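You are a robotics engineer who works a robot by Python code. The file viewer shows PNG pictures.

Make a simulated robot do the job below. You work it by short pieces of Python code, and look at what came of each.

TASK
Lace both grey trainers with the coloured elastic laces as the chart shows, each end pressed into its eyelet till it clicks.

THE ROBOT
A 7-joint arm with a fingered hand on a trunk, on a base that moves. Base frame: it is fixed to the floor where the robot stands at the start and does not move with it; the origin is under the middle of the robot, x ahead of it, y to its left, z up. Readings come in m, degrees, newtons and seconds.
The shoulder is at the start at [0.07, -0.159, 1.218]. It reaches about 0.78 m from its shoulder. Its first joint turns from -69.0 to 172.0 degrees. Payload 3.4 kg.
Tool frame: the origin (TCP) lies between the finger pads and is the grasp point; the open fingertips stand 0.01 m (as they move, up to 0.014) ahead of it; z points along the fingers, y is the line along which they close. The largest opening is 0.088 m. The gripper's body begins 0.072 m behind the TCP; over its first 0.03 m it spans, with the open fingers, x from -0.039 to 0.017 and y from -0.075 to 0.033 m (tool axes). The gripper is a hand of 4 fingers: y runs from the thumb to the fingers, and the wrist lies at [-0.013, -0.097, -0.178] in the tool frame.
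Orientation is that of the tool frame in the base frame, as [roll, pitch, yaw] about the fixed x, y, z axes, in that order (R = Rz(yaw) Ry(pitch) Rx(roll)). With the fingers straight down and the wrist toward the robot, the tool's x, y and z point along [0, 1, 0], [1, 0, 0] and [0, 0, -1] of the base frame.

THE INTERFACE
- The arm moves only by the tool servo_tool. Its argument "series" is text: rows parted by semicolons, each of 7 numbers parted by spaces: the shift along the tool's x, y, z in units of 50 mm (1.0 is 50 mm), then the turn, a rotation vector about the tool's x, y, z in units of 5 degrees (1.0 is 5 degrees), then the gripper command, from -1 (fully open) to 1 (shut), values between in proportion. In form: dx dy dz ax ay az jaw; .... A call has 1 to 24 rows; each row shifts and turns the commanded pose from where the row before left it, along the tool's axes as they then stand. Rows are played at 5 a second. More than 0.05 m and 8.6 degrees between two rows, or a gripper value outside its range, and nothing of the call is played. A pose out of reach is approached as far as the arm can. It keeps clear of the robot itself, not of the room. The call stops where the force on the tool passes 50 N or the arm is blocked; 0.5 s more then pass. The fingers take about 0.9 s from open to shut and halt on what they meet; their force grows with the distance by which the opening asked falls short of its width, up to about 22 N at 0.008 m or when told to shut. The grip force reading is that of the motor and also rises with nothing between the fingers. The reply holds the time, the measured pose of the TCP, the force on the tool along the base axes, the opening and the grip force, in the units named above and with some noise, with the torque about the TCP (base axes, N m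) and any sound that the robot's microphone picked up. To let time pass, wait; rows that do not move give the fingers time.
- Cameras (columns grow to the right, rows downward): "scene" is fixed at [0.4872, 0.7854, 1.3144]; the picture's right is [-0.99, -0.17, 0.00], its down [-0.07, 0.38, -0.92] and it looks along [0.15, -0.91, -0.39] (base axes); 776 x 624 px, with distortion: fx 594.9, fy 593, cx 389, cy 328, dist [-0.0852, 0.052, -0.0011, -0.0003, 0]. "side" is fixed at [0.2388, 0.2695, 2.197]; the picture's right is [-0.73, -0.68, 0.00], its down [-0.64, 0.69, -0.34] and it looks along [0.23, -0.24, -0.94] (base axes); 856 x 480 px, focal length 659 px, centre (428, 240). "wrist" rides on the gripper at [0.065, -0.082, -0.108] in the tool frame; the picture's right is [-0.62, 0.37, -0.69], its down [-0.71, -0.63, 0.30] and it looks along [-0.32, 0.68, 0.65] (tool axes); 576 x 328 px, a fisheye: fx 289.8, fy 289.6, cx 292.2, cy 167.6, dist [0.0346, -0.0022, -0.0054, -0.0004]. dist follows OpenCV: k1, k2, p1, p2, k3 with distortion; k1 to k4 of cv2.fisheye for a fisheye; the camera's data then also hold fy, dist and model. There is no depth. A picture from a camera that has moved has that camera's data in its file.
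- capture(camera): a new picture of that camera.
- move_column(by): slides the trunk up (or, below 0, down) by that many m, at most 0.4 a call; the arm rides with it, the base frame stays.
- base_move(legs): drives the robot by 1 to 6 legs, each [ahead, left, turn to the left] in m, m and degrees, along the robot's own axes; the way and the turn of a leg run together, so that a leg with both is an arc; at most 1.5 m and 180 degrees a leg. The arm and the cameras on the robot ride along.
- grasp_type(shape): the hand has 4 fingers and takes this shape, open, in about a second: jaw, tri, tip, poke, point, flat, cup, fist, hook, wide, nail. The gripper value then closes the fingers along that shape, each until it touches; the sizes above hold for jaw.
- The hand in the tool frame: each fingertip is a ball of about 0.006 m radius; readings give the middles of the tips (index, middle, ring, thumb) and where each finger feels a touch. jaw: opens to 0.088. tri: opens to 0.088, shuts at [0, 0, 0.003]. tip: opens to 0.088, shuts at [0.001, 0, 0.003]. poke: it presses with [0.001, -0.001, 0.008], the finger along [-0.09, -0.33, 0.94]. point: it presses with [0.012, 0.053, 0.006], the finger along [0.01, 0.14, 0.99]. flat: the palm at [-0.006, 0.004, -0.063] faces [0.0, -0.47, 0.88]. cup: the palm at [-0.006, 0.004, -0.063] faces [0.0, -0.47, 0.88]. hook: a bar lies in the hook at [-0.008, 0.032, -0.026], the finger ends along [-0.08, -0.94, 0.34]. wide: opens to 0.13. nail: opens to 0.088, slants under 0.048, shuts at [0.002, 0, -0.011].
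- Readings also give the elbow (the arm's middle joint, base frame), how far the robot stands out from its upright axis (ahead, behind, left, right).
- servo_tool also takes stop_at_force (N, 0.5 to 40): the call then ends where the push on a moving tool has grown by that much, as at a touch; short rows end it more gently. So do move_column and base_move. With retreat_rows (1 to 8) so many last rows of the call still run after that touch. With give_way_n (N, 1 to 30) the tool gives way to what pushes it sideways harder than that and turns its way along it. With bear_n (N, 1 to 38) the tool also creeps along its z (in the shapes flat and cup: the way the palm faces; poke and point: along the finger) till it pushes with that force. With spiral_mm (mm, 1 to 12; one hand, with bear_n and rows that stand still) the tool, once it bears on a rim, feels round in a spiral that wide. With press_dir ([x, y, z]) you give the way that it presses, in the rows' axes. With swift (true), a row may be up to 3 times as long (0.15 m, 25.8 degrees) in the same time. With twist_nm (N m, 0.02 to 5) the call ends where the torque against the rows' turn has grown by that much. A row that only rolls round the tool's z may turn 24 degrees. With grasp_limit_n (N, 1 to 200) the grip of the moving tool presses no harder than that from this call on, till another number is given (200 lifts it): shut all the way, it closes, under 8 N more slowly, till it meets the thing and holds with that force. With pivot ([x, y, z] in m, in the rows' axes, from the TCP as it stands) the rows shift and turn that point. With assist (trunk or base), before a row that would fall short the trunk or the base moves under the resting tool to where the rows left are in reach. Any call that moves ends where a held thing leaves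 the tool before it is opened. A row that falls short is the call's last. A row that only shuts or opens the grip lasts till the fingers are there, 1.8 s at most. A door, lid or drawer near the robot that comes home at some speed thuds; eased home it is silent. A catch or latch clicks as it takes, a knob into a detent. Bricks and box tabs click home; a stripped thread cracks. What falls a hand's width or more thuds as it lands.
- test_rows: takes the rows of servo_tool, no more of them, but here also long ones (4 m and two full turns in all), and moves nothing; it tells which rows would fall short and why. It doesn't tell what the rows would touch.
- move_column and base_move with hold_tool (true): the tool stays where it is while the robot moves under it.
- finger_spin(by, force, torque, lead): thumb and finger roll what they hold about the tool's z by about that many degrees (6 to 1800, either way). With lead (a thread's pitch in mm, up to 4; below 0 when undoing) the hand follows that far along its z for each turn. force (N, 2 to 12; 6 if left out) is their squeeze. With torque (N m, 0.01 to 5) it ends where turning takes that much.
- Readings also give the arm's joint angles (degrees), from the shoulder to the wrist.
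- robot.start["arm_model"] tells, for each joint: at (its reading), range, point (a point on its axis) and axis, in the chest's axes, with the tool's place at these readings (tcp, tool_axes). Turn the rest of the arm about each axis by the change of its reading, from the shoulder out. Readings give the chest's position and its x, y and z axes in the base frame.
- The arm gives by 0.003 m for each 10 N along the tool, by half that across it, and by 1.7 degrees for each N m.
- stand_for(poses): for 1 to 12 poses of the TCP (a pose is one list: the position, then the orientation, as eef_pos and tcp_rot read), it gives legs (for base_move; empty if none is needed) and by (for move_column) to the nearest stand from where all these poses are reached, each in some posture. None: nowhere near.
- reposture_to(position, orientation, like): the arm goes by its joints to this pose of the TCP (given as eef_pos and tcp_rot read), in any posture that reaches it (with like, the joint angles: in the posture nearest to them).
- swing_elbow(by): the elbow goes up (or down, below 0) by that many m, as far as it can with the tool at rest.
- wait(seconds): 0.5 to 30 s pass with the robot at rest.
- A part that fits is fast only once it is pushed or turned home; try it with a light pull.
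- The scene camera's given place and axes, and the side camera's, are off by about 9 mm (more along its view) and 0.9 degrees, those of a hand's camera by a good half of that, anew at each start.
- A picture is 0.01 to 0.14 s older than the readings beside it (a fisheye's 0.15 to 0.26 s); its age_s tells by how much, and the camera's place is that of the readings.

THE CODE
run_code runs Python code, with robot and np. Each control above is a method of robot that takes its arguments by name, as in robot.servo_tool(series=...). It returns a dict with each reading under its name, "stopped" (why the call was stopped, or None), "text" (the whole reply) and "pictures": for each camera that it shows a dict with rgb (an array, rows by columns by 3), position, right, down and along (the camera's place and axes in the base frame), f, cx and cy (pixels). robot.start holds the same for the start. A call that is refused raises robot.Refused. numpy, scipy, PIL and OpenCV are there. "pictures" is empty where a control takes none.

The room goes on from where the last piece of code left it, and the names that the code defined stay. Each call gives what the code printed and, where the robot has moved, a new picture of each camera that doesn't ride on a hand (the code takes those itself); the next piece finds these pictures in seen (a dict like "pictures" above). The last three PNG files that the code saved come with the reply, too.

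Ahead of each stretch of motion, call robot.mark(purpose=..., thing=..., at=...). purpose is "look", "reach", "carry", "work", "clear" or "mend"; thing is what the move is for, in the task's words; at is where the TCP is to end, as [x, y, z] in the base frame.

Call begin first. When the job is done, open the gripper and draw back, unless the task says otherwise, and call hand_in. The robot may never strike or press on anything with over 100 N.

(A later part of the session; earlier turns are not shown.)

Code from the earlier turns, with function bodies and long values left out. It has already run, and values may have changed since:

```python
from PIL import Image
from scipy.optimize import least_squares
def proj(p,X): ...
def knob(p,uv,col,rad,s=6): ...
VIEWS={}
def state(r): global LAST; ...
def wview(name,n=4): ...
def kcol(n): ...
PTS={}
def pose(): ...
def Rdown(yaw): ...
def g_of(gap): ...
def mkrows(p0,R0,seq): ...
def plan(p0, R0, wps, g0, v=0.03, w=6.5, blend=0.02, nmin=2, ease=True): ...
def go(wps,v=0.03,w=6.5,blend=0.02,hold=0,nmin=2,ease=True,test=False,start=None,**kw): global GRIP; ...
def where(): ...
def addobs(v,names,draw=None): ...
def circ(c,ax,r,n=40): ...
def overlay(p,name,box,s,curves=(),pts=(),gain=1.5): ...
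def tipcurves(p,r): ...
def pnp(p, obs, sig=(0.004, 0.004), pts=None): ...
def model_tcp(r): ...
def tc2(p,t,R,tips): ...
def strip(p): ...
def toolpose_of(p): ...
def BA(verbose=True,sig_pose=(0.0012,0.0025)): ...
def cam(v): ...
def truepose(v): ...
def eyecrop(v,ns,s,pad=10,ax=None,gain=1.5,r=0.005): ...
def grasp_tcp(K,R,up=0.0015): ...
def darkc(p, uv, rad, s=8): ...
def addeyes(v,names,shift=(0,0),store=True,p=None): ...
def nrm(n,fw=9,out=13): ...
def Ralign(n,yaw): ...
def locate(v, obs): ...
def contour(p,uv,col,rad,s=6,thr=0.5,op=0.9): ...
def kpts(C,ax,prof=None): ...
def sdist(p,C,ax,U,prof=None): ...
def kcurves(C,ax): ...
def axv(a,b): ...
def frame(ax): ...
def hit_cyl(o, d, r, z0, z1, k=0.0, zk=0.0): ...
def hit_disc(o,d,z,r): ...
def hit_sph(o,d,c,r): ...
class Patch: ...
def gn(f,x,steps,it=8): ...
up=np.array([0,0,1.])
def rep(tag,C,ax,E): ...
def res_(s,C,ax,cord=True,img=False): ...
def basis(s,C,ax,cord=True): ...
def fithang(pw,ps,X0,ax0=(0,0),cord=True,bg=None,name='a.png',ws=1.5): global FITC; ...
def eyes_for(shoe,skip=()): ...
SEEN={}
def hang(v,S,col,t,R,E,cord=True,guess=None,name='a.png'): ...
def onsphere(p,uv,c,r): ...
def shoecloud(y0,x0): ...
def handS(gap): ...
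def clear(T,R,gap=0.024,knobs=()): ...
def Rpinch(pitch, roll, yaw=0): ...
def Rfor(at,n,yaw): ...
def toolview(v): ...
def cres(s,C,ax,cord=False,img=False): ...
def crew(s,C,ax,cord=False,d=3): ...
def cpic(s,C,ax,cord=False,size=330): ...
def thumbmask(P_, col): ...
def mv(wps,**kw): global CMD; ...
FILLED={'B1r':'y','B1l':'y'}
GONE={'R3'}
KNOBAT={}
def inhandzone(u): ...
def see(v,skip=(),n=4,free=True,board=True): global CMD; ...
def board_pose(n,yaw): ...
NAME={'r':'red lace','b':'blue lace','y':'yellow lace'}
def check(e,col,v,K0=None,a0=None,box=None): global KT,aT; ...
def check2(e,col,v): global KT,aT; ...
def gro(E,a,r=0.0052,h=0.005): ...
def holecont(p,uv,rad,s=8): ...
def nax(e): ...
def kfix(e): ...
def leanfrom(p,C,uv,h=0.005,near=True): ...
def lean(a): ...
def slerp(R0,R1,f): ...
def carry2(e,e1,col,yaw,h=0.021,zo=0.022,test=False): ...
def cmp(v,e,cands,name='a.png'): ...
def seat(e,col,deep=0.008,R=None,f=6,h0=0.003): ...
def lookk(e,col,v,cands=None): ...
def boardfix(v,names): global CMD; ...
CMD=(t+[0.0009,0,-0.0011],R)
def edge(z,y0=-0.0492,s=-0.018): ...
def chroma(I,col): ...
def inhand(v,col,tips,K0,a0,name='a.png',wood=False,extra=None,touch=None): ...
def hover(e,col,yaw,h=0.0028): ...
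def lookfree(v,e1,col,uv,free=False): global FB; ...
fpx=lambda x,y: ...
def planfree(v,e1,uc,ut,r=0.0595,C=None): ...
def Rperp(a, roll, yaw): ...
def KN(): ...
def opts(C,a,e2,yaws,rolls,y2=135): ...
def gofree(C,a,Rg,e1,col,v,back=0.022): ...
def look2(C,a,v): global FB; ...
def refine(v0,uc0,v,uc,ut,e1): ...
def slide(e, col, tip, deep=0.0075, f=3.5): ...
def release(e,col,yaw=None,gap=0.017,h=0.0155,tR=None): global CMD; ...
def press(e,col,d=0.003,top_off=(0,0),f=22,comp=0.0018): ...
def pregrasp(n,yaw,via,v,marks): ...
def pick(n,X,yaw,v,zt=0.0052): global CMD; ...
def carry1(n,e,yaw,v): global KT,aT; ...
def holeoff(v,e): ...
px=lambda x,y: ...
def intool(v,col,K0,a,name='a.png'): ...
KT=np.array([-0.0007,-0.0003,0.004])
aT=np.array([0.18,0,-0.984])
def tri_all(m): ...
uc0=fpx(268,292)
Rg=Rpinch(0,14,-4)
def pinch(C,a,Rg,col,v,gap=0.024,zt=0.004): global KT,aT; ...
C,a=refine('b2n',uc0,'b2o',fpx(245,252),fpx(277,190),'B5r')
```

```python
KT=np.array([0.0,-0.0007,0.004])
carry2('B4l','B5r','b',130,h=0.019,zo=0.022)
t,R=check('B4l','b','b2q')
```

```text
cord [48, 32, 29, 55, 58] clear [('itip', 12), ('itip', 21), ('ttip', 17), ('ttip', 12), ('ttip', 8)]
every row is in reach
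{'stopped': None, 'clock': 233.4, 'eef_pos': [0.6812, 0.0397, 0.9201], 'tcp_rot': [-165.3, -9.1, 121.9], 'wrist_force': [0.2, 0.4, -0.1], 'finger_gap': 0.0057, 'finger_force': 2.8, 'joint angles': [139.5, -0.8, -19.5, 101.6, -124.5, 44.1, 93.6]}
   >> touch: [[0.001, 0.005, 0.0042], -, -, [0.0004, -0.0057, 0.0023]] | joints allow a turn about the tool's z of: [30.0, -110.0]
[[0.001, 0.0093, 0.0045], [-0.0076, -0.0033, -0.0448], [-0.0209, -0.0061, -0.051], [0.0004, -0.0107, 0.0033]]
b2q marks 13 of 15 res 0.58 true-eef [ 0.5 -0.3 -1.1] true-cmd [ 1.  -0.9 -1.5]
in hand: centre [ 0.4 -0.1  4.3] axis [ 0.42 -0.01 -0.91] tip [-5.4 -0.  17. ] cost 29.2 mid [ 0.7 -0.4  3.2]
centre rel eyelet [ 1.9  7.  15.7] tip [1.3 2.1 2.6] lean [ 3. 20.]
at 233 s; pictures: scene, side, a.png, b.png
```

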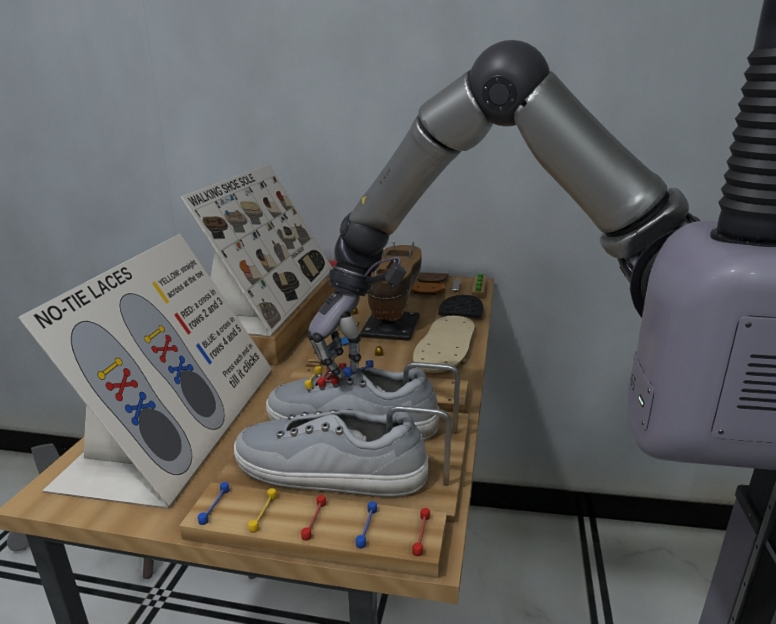

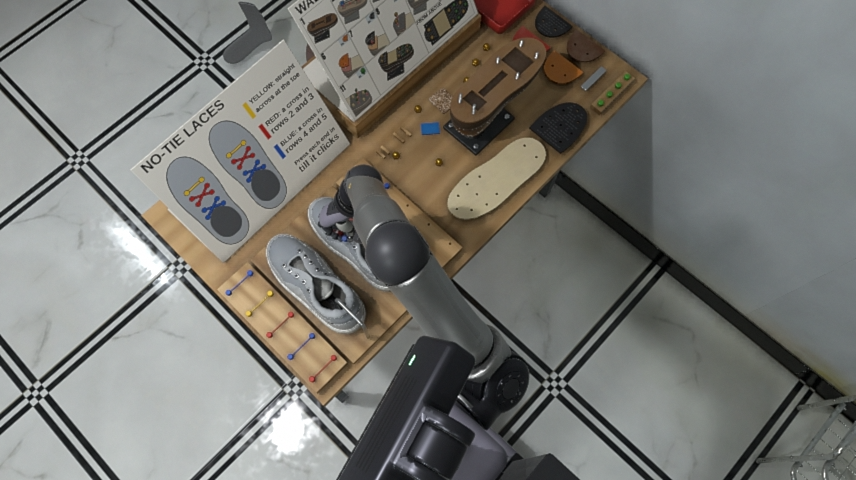

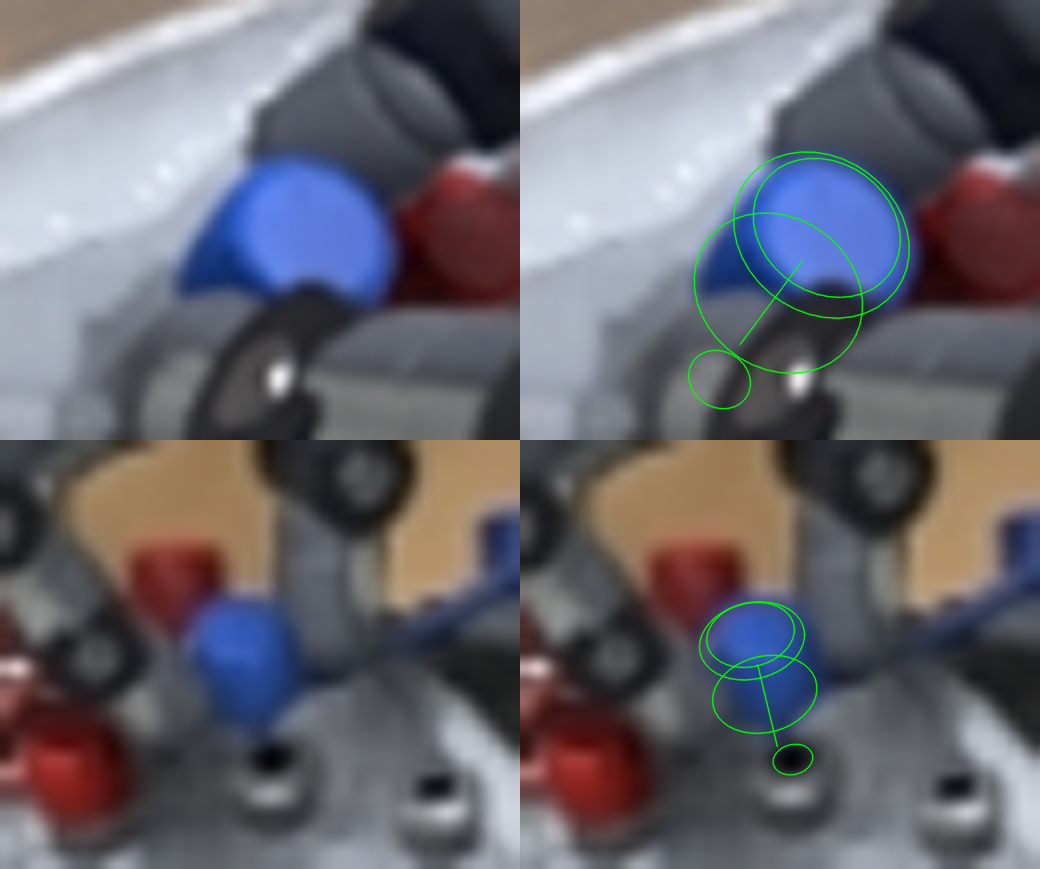

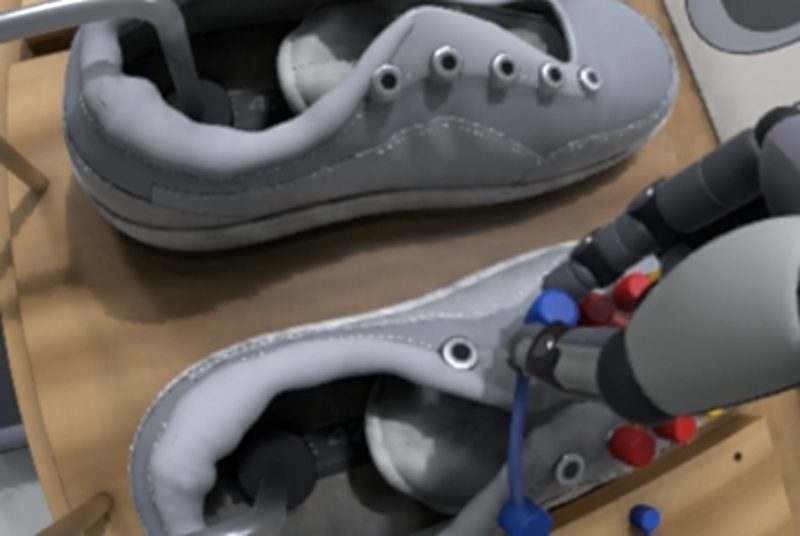

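```python
slide('B4l','b',(1.0,1.6,3.1),deep=0.0075,f=3)
t,R=check2('B4l','b','b2r')
```

```text
{'stopped': "stopped in row 5: the force on the tool changed by as much as was asked; the commanded pose now lies on the row's line, as far along as the tool got", 'clock': 235.3, 'eef_pos': [0.681, 0.0371, 0.9111], 'tcp_rot': [-165.4, -9.1, 121.8], 'wrist_force': [0.5, 0.0, 1.5], 'finger_gap': 0.0045, 'finger_force': 4.7, 'joint angles': [138.6, 0.0, -19.5, 101.6, -123.9, 43.3, 92.3]}
   >> touch: [[0.0013, 0.0056, 0.0044], -, -, [0.0004, -0.0073, 0.0028]] | joints allow a turn about the tool's z of: [30.0, -110.0] | stopped in row 5: the force on the tool changed by as much as was asked; the commanded pose now lies on the row's line, as far along as the tool got
tip by reading [ 0.8 -1.  -5.9] [[0.001, 0.0093, 0.0045], [-0.0068, -0.0033, -0.0457], [-0.0205, -0.0053, -0.0517], [0.0004, -0.0107, 0.0033]]
b2r marks 12 of 14 res 0.34 true-eef [-0.1  0.1 -1. ] true-cmd [-0.1  0.1 -1. ]
in hand: centre [ 1.  -0.7  3.3] axis [ 0.5   0.04 -0.86] tip [-6.1 -1.3 15.3] cost 21.9 mid [ 0.9 -0.8  3.6]
centre rel eyelet [0.6 4.9 8. ] along 9.3 tip [ 0.3 -1.3 -4.6] lean [ 2. 26.]
at 235 s; pictures: scene, side, a.png, b.png
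```

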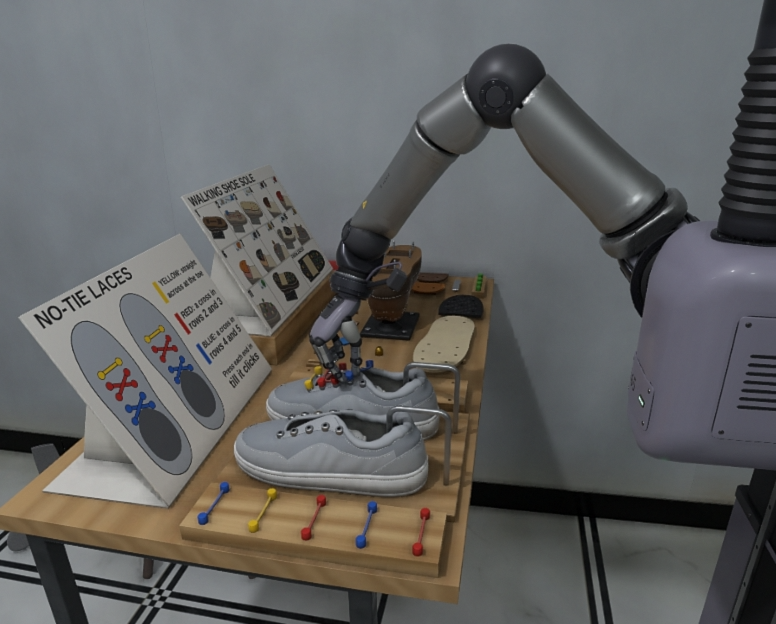

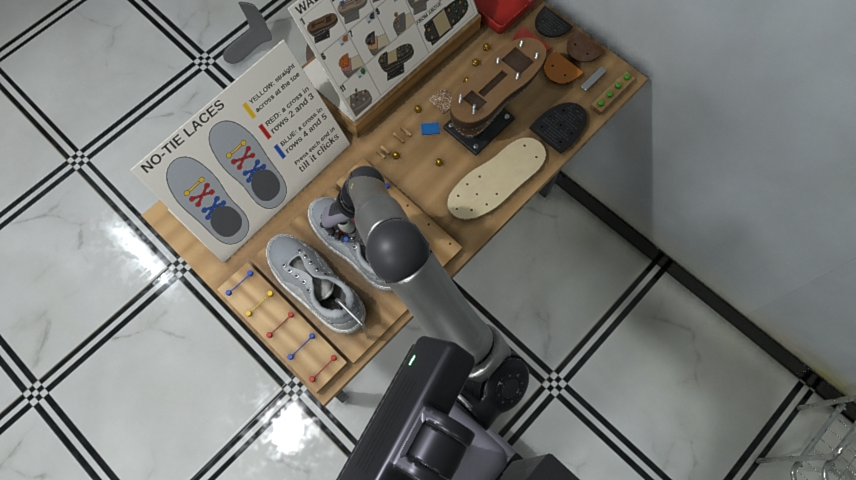

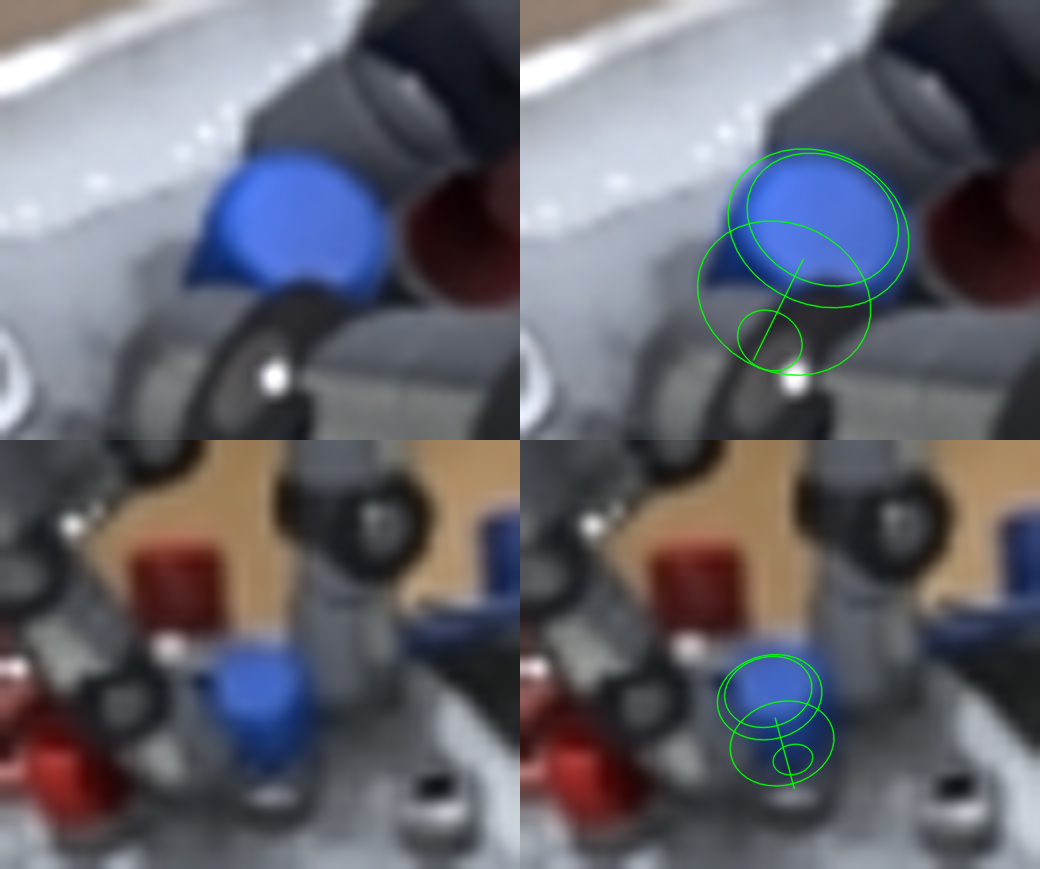

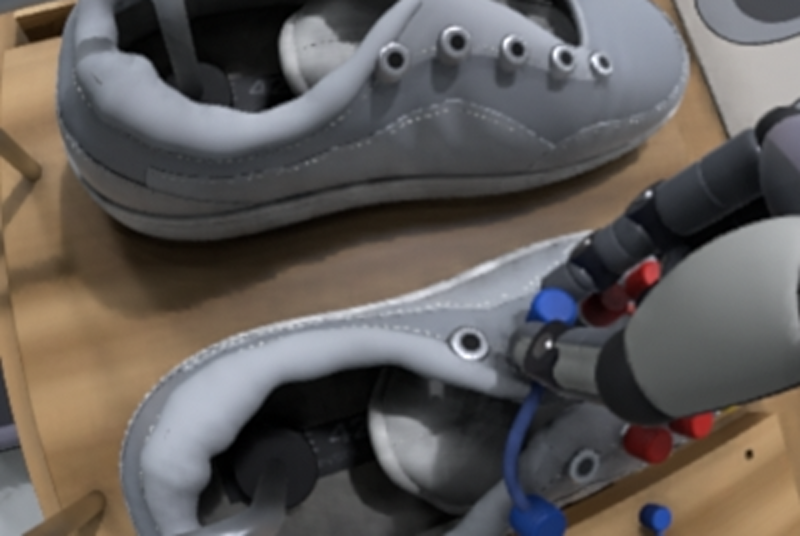

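```python
release('B4l','b',130,tR=(t,R))
lookk('B4l','b','b2s')
```

```text
{'stopped': None, 'clock': 236.3, 'eef_pos': [0.6813, 0.0369, 0.9108], 'tcp_rot': [-165.3, -9.1, 121.9], 'wrist_force': [0.6, 0.5, 0.0], 'finger_gap': 0.0191, 'finger_force': 0.0, 'joint angles': [138.5, 0.0, -19.5, 101.5, -123.9, 43.4, 92.3]}
   >> touch: [-, -, -, [-0.0036, -0.0167, 0.0085]] | joints allow a turn about the tool's z of: [30.0, -110.0]
{'stopped': None, 'clock': 238.5, 'eef_pos': [0.6785, 0.0437, 0.9263], 'tcp_rot': [-163.4, 15.0, 132.4], 'wrist_force': [-0.3, 0.0, 0.6], 'finger_gap': 0.0117, 'finger_force': 0.2, 'joint angles': [148.9, -7.2, -11.5, 115.4, -118.3, 18.9, 74.7]}
   >> joints allow a turn about the tool's z of: [210.0, -130.0]
{'stopped': None, 'clock': 239.7, 'eef_pos': [0.6786, 0.0436, 0.9262], 'tcp_rot': [-163.4, 15.0, 132.4], 'wrist_force': [0.5, 0.2, -0.1], 'finger_gap': 0.0, 'finger_force': 6.1, 'joint angles': [148.9, -7.2, -11.5, 115.4, -118.3, 19.0, 74.7]}
   >> mean force: [-0.06, 0.06, -0.11] | joints allow a turn about the tool's z of: [210.0, -130.0]
[[0.0029, 0.0025, 0.002], [-0.007, -0.0029, -0.0429], [-0.0212, -0.0057, -0.0482], [-0.0003, -0.0054, 0.0022]]
b2s marks 10 of 10 res 0.48 true-eef [ 1.9 -0.4  0.6] true-cmd [ 0.2 -0.7  0.2]
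at 240 s; pictures: scene, side, b.png, a.png
```

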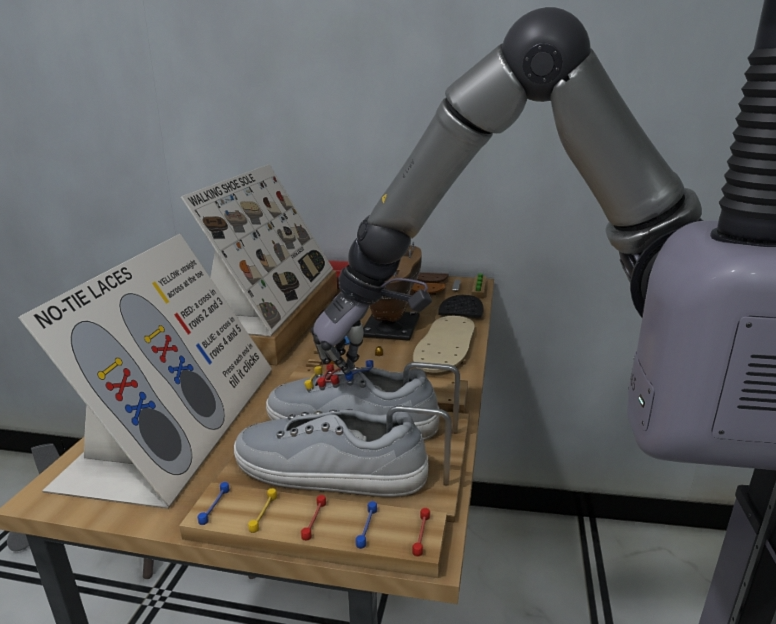

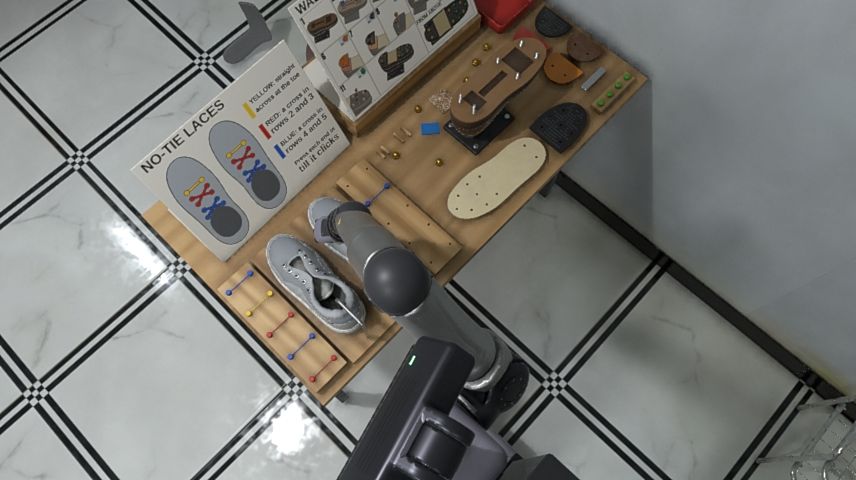

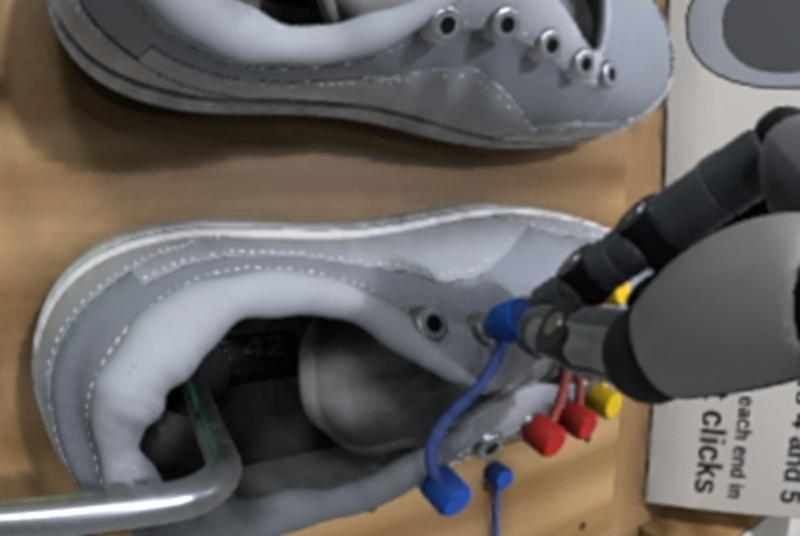

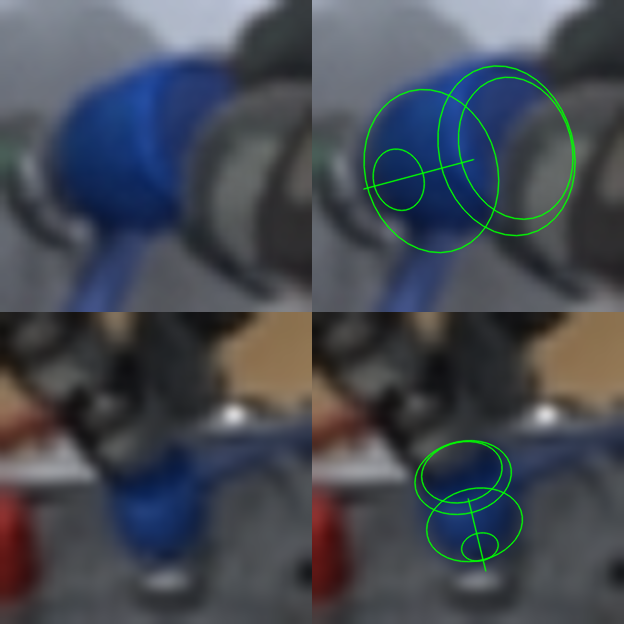

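```python
r=press('B4l','b',top_off=(-0.2,0.9),d=0.003,comp=0.0022)
```

```text
{'stopped': None, 'clock': 241.7, 'eef_pos': [0.6795, 0.0392, 0.9183], 'tcp_rot': [-163.7, 15.2, 132.4], 'wrist_force': [2.2, 5.6, 11.2], 'finger_gap': 0.0, 'finger_force': 5.6, 'joint angles': [147.5, -2.9, -9.9, 115.6, -118.5, 14.9, 72.0]}
   >> joints allow a turn about the tool's z of: [210.0, -130.0] | heard: snap
TCP above eyelet 20.1 [[0.0017, 0.0031, 0.0034], [-0.007, -0.0013, -0.0471], [-0.0207, -0.0038, -0.0538], [-0.001, -0.005, 0.0022]]
at 242 s; pictures: scene, side
```

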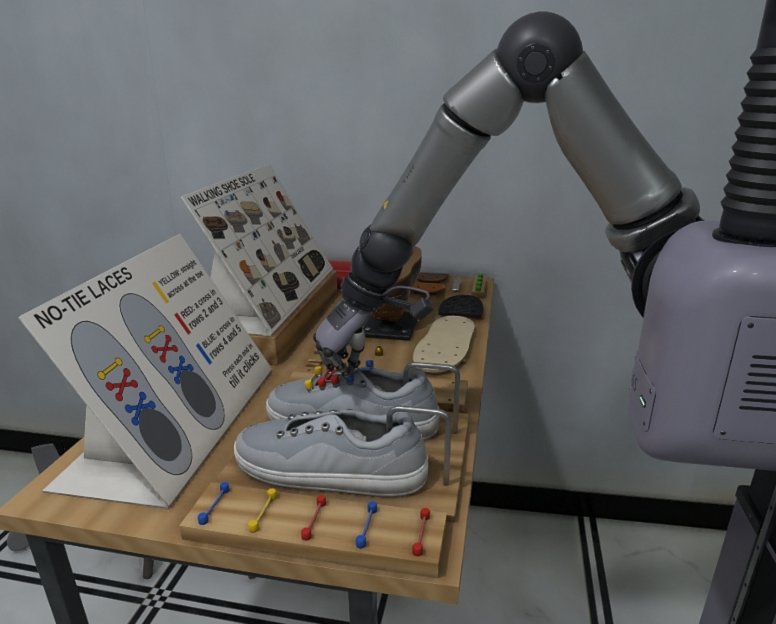

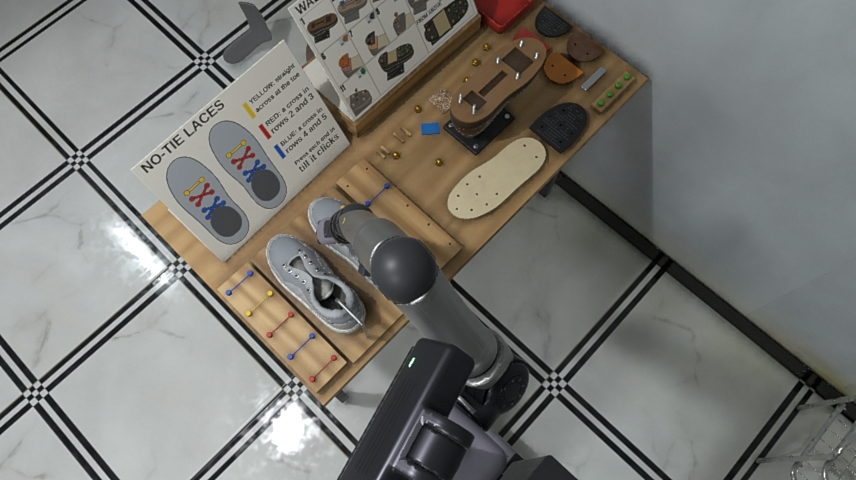

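```python
def pick1(n,X,yaw,v,zt=0.0052):
    R=Rdown(yaw);T=X+[0,0,zt]-R@[0.0010,-0.001,0]
    r=mv([(T,R,g_of(0.022))],v=0.005,stop_at_force=2.5);print(r['fingertips'])
    wview(v);return intool(v,kcol(n),np.array([0.0003,-0.001,0.0054]),-up,name='c.png')
def pick2(n,K,v):
    global KT,aT
    r=LAST;tch=r.get('touch') or [None]*4;dz=0
    if any(x is not None for x in tch): dz=0.0005+max(0,r['wrist_force'][2])*0.0004
    T,R=CMD;dx=K[0]-0.0003;dx=float(np.clip(dx,-0.002,0.002)) if abs(dx)>0.0005 else 0;dy=float(np.clip(K[1]+0.001,-0.002,0.002))*0.7
    r=mv([(T+[0,0,dz]+R@[dx,dy,0],R,1.0)],nmin=1,grasp_limit_n=6);print(r['fingertips'],'dx',dx);GONE.add(n[:2]);wview(v,4)
    KT,aT=inhand(v,kcol(n),r['fingertips'],np.array([0.0003,-0.001,0.0054]),-up,name=None)
    pt=toolview(v);Image.fromarray(np.hstack([overlay(pt,None,(240,185,305,240),8,cs,gain=1.5) for cs in ([],kcurves(np.array([0.0003,-0.001,0.0054]),-up),kcurves(KT,aT))])).save('c.png')
T,R=CMD;n=nax('B4l');Tb,Rb=board_pose('R11',125)
via=[(T+n*0.021,R,1.0),(np.array([0.71,-0.06,0.935]),slerp(R,Rb,0.7),g_of(0.015))]
X=pregrasp('R11',125,via,'b1a',['R10','R11'])
K=pick1('R11',X,125,'b1b')
```

```text
{'stopped': None, 'clock': 244.6, 'eef_pos': [0.7319, -0.1293, 0.8523], 'tcp_rot': [179.9, -0.1, 124.7], 'wrist_force': [0.6, 0.2, 0.4], 'finger_gap': 0.0244, 'finger_force': 0.0, 'joint angles': [124.0, 29.5, -19.9, 76.8, -122.8, 44.0, 66.8]}
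   >> joints allow a turn about the tool's z of: [40.0, -50.0]
b1a marks 0 of 1 res None true-eef [-0.9 -0.8 -0.3] true-cmd [-1.3 -1.   0.5]
R10 [-2.7  3.5] 0.96
R11 [-3.   3.2] 0.95
res [[-0.0, -0.1], [0.1, 0.0]] true-eef [0.1 0.5 1.8]
knob seen vs map [-0.  0.  0.] 11.07
{'stopped': "stopped in row 6: the force on the tool changed by as much as was asked; the commanded pose now lies on the row's line, as far along as the tool got", 'clock': 246.6, 'eef_pos': [0.732, -0.1292, 0.8336], 'tcp_rot': [179.9, -0.2, 125.2], 'wrist_force': [-0.9, 0.5, 0.2], 'finger_gap': 0.0206, 'finger_force': 0.0, 'joint angles': [120.7, 31.6, -16.9, 74.8, -123.6, 42.6, 65.7]}
   >> touch: [[0.0012, 0.0185, 0.0109], -, -, -] | joints allow a turn about the tool's z of: [30.0, -50.0] | stopped in row 6: the force on the tool changed by as much as was asked; the commanded pose now lies on the row's line, as far along as the tool got
[[0.0002, 0.0172, 0.0044], [-0.0066, -0.0029, -0.0396], [-0.0211, -0.0058, -0.0474], [-0.0002, -0.0179, 0.002]]
knob in tool [-1.1 -0.7  5.4]
at 247 s; pictures: scene, side, a.png, b.png, c.png
```

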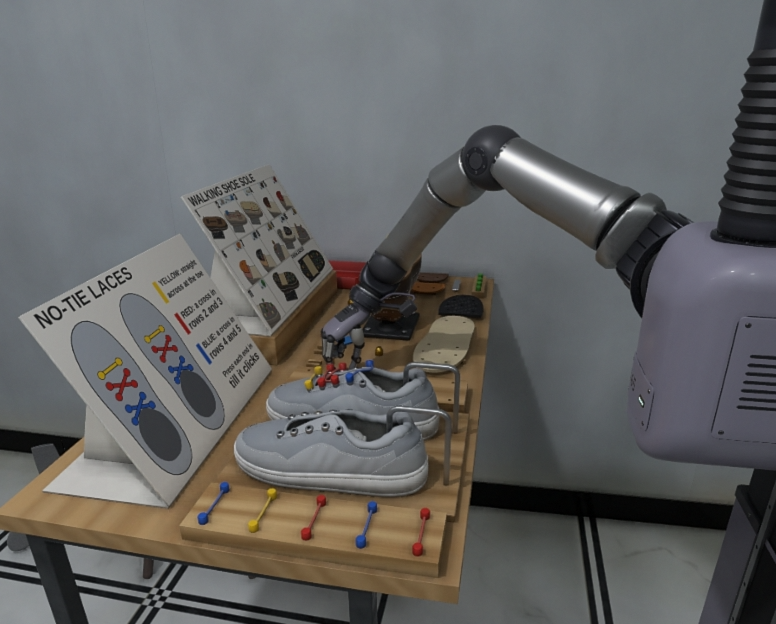

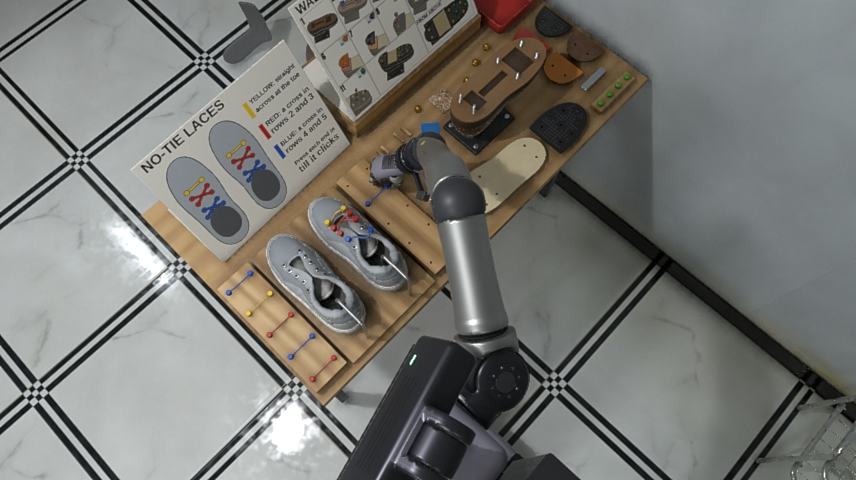

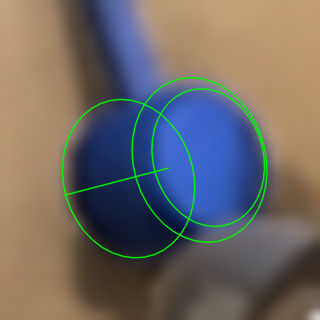

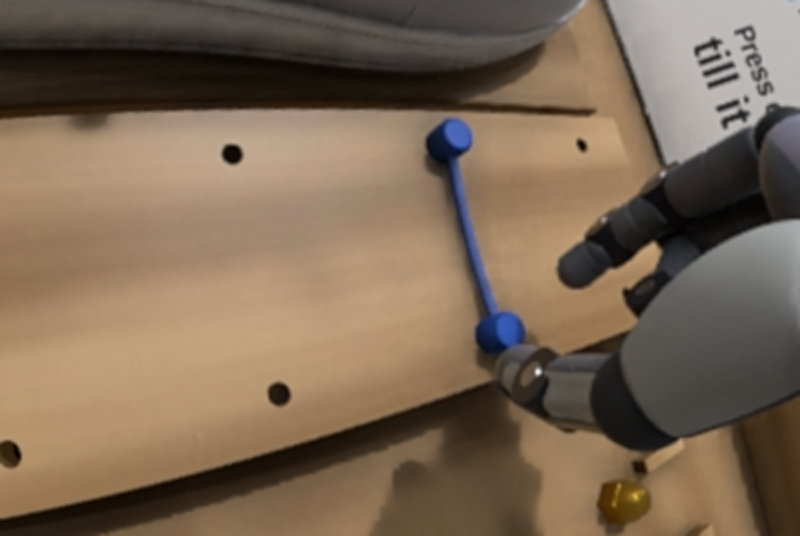

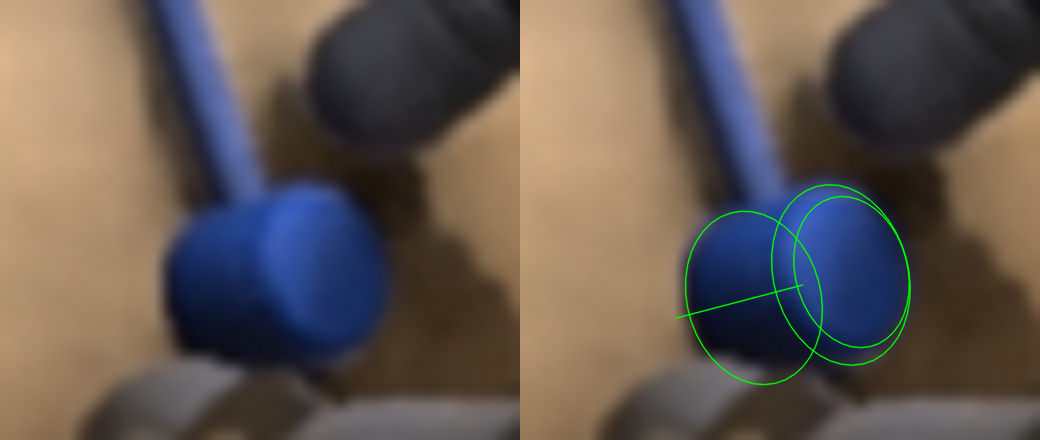

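```python
pick2('R11',K,'b1c')
```

```text
{'stopped': None, 'clock': 247.4, 'eef_pos': [0.7325, -0.1307, 0.8334], 'tcp_rot': [179.9, -0.2, 125.2], 'wrist_force': [0.2, 0.7, 1.5], 'finger_gap': 0.0032, 'finger_force': 6.5, 'joint angles': [120.4, 31.6, -17.0, 74.0, -123.7, 43.1, 66.1]}
   >> touch: [[0.0008, 0.0034, 0.0047], -, -, [-0.0002, -0.0079, 0.0042]] | joints allow a turn about the tool's z of: [180.0, -50.0]
[[0.001, 0.0088, 0.005], [-0.0066, -0.0029, -0.0396], [-0.0211, -0.0058, -0.0474], [0.0001, -0.0134, 0.003]] dx -0.0014142570890282448
in hand: centre [ 1.5 -2.   3.9] axis [ 0.03 -0.03 -1.  ] tip [ 1.1 -1.6 17.8] cost 102.9 mid [ 0.2 -2.3  4.4]
at 247 s; pictures: scene, side, c.png
```

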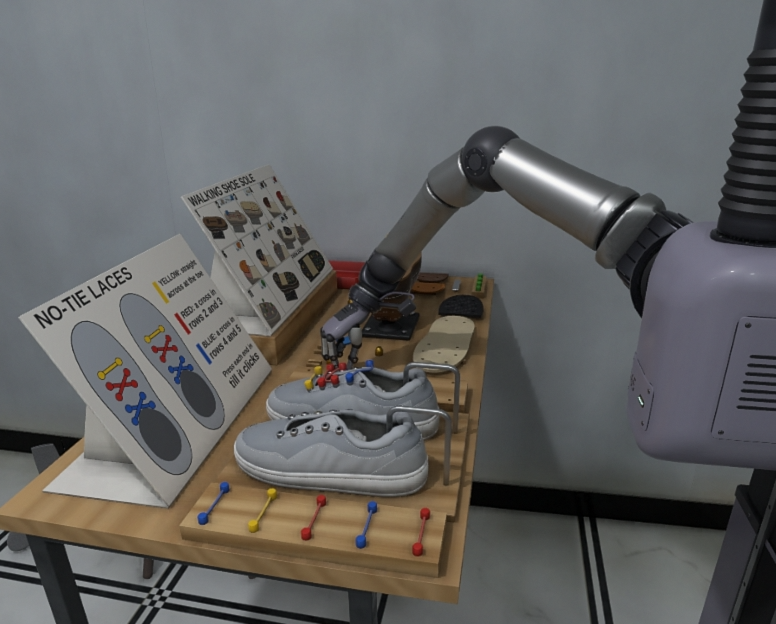

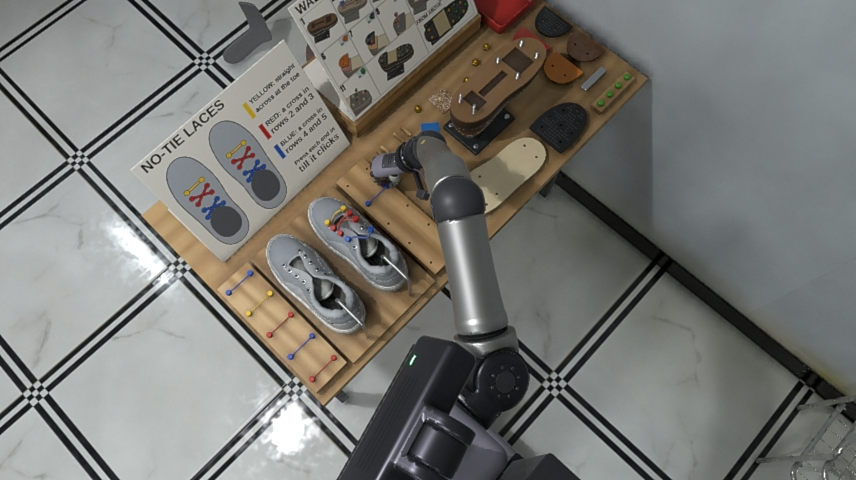

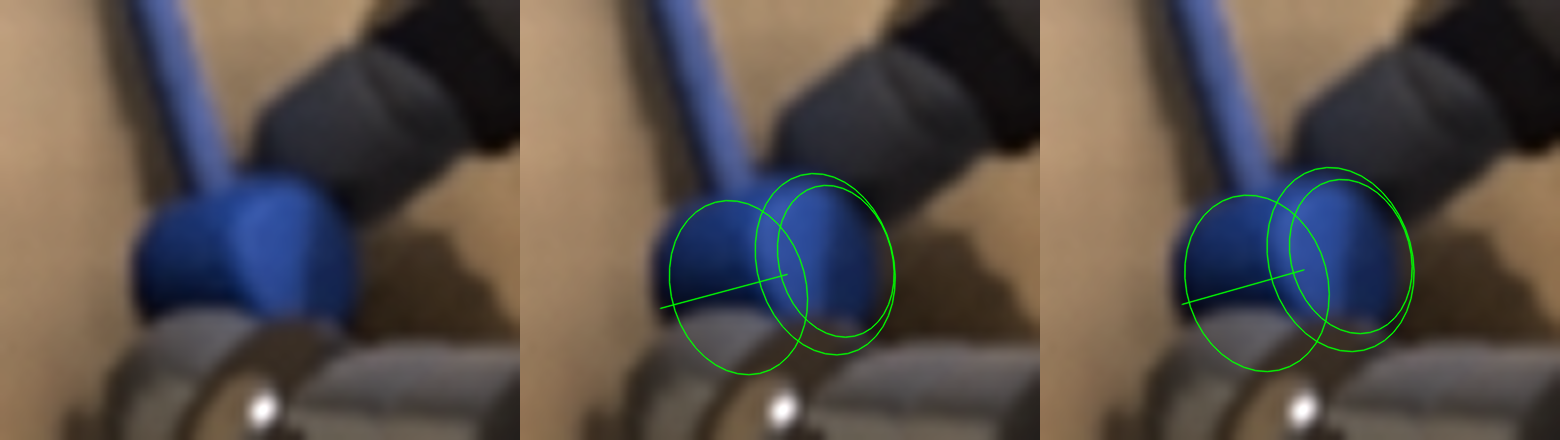

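```python
carry1('R11','B4r',135,'b1d');KT=np.array([0.0007,-0.0018,0.0052]);t,R=check('B4r','b','b1d');holeoff('b1d','B4r')
```

```text
{'stopped': None, 'clock': 251.0, 'eef_pos': [0.6777, -0.0151, 0.9215], 'tcp_rot': [165.9, -16.6, 137.2], 'wrist_force': [0.1, -0.4, 0.8], 'finger_gap': 0.0068, 'finger_force': 6.0, 'joint angles': [139.4, 31.4, -18.4, 95.1, -125.4, 56.6, 66.7]}
   >> touch: [[0.0014, 0.0038, 0.0042], -, -, [-0.0004, -0.0074, 0.0012]] | joints allow a turn about the tool's z of: [90.0, -270.0]
[[0.0015, 0.0081, 0.0042], [-0.007, -0.0012, -0.049], [-0.0209, -0.0051, -0.0546], [0.0008, -0.0122, 0.0016]]
b1d marks 6 of 7 res 0.32 true-eef [ 0.4 -0.7 -1. ] true-cmd [-0.6 -0.9 -2.9]
in hand: centre [ 1.4 -2.   4.6] axis [ 0.    0.05 -1.  ] tip [ 1.4 -2.7 18.6] cost 53.0 mid [ 0.1 -1.8  2.7]
centre rel eyelet [-1.7 -8.2 16.4] tip [-2.7 -3.5  3.3] lean [  4. -20.]
hole px [1.  1.6] contrast 29 off mm [ 0.4 -1.  -0.2]
at 253 s; pictures: scene, side, a.png, b.png
```

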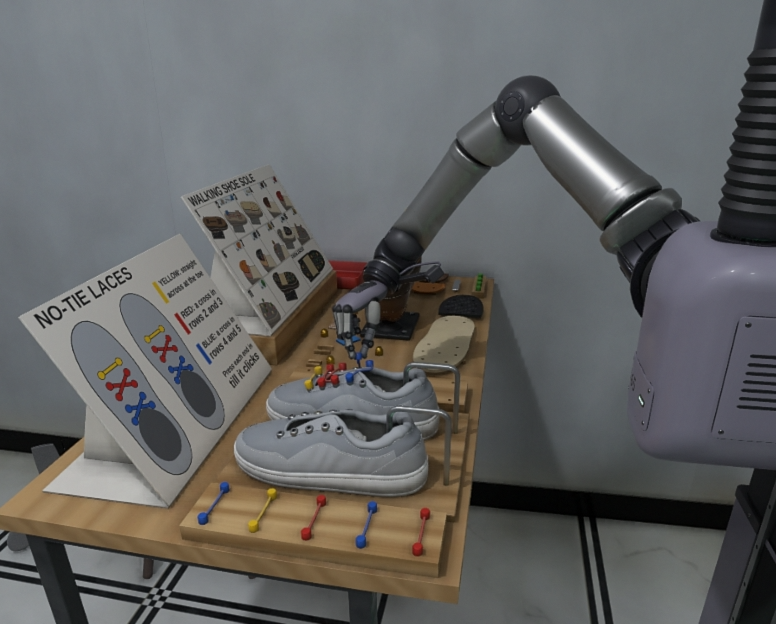

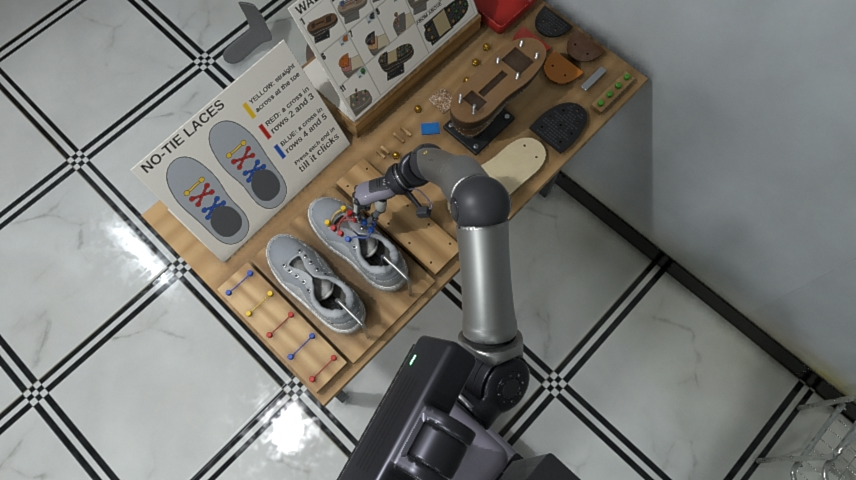

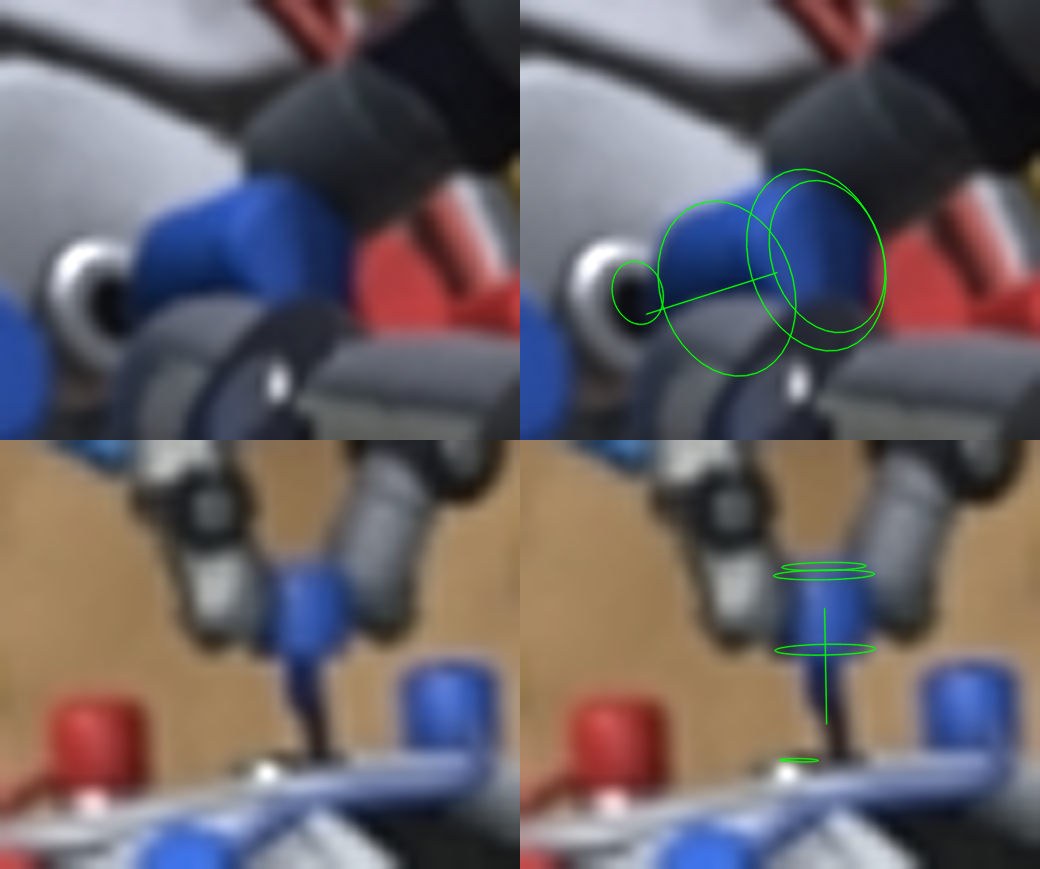

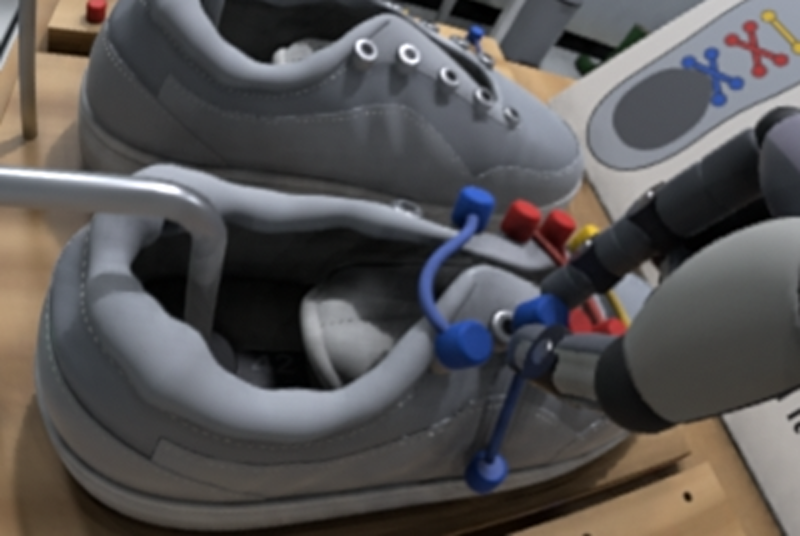

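```python
def knobobs(v,e):
    c=cam(v);K=PTS.get('K'+e,kfix(e));L=np.linalg.norm(K-c['position']);u=proj(c,K)[0];rad=0.0068*290/L
    if inhandzone(u) or inhandzone(u+[rad,rad]) or not(rad+3<u[0]<570 and rad+3<u[1]<325-rad): return None
    for m in FILLED:
        if m!=e and FILLED[m]==FILLED[e] and np.linalg.norm(proj(c,kfix(m))[0]-u)<2.5*rad: return None
        if m!=e and np.linalg.norm(proj(c,kfix(m))[0]-u)<1.9*rad and np.linalg.norm(kfix(m)-c['position'])<L: return None
    k=knob(c,u,FILLED[e],rad)
    return k[0] if k is not None and 0.85<k[1]/rad<1.12 and np.linalg.norm(k[0]-u)<4 else None
def addknob(e,views):
    o=[(cam(v),knobobs(v,e)) for v in views if len(SEEN.get(v,{}))>=7];o=[x for x in o if x[1] is not None]
    f=lambda X:np.r_[np.ravel([(proj(c,X)[0]-u)/0.4 for c,u in o]),(X-kfix(e))/0.0006]
    s=least_squares(f,kfix(e),x_scale=0.001,loss='soft_l1');print(e,len(o),((s.x-kfix(e))*1000).round(1),'along',round((s.x-PTS[e])@nax(e)*1000,1),'rms',np.sqrt(np.mean(s.fun**2)).round(2))
    if len(o)>=2: PTS['K'+e]=s.x;KNOBAT[e]=1
V=list(VIEWS);after=lambda v:V[V.index(v):]
for e,v0 in [('B1l','r0a'),('B3r','r0j'),('B2l','r4a'),('B3l','b2a'),('B5r','b2o'),('B4l','b1a')]: addknob(e,after(v0))
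KT=np.array([0.0014,-0.0021,0.0050]);aT=np.array([0.0,0.03,-1.0]);K0,a0=KT.copy(),aT.copy()
T,R=CMD;CMD=(T+[0.0003,0.0009,0.0002],R)
hover('B4r','b',None,h=0.003)
t,R=check('B4r','b','b1e');print('old estimate tip',((t+R@(K0-a0*0.014)-PTS['B4r'])*1000).round(1),'axis',nax('B4r')*3,list(SEEN['b1e']))
```

```text
B1l 0 [0. 0. 0.] along 5.2 rms 0.0
B3r 0 [0. 0. 0.] along 5.2 rms 0.0
B2l 3 [-0.1  0.  -0.1] along 5.1 rms 0.28
B3l 0 [0. 0. 0.] along 5.2 rms 0.0
B5r 1 [-0.1  0.5 -0.4] along 4.6 rms 0.51
B4l 0 [0. 0. 0.] along 5.2 rms 0.0
{'stopped': None, 'clock': 253.5, 'eef_pos': [0.681, -0.0137, 0.9205], 'tcp_rot': [166.0, -16.5, 137.1], 'wrist_force': [0.2, 0.1, 0.4], 'finger_gap': 0.0068, 'finger_force': 6.1, 'joint angles': [139.0, 31.2, -17.9, 94.6, -125.2, 56.6, 66.9]}
   >> touch: [[0.0013, 0.0039, 0.0038], -, -, [0.0006, -0.0069, 0.0026]] | joints allow a turn about the tool's z of: [90.0, -270.0]
b1e marks 7 of 8 res 0.5 true-eef [-1.2 -1.7 -0.2] true-cmd [-1.1 -1.7 -0.1]
in hand: centre [ 1.1 -1.5  5.5] axis [ 0.    0.06 -1.  ] tip [ 1.1 -2.4 19.4] cost 55.1 mid [ 0.8 -1.5  3.2]
centre rel eyelet [ 0.5 -7.3 15.4] tip [-0.7 -2.8  2.2] lean [  5. -19.]
old estimate tip [-1.  -2.9  2.7] axis [ 0.1213 -1.1229  2.7793] ['A1r', 'A2r', 'A3r', 'A4r', 'A5r', 'L40', 'L41']
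at 254 s; pictures: scene, side, a.png, b.png
```

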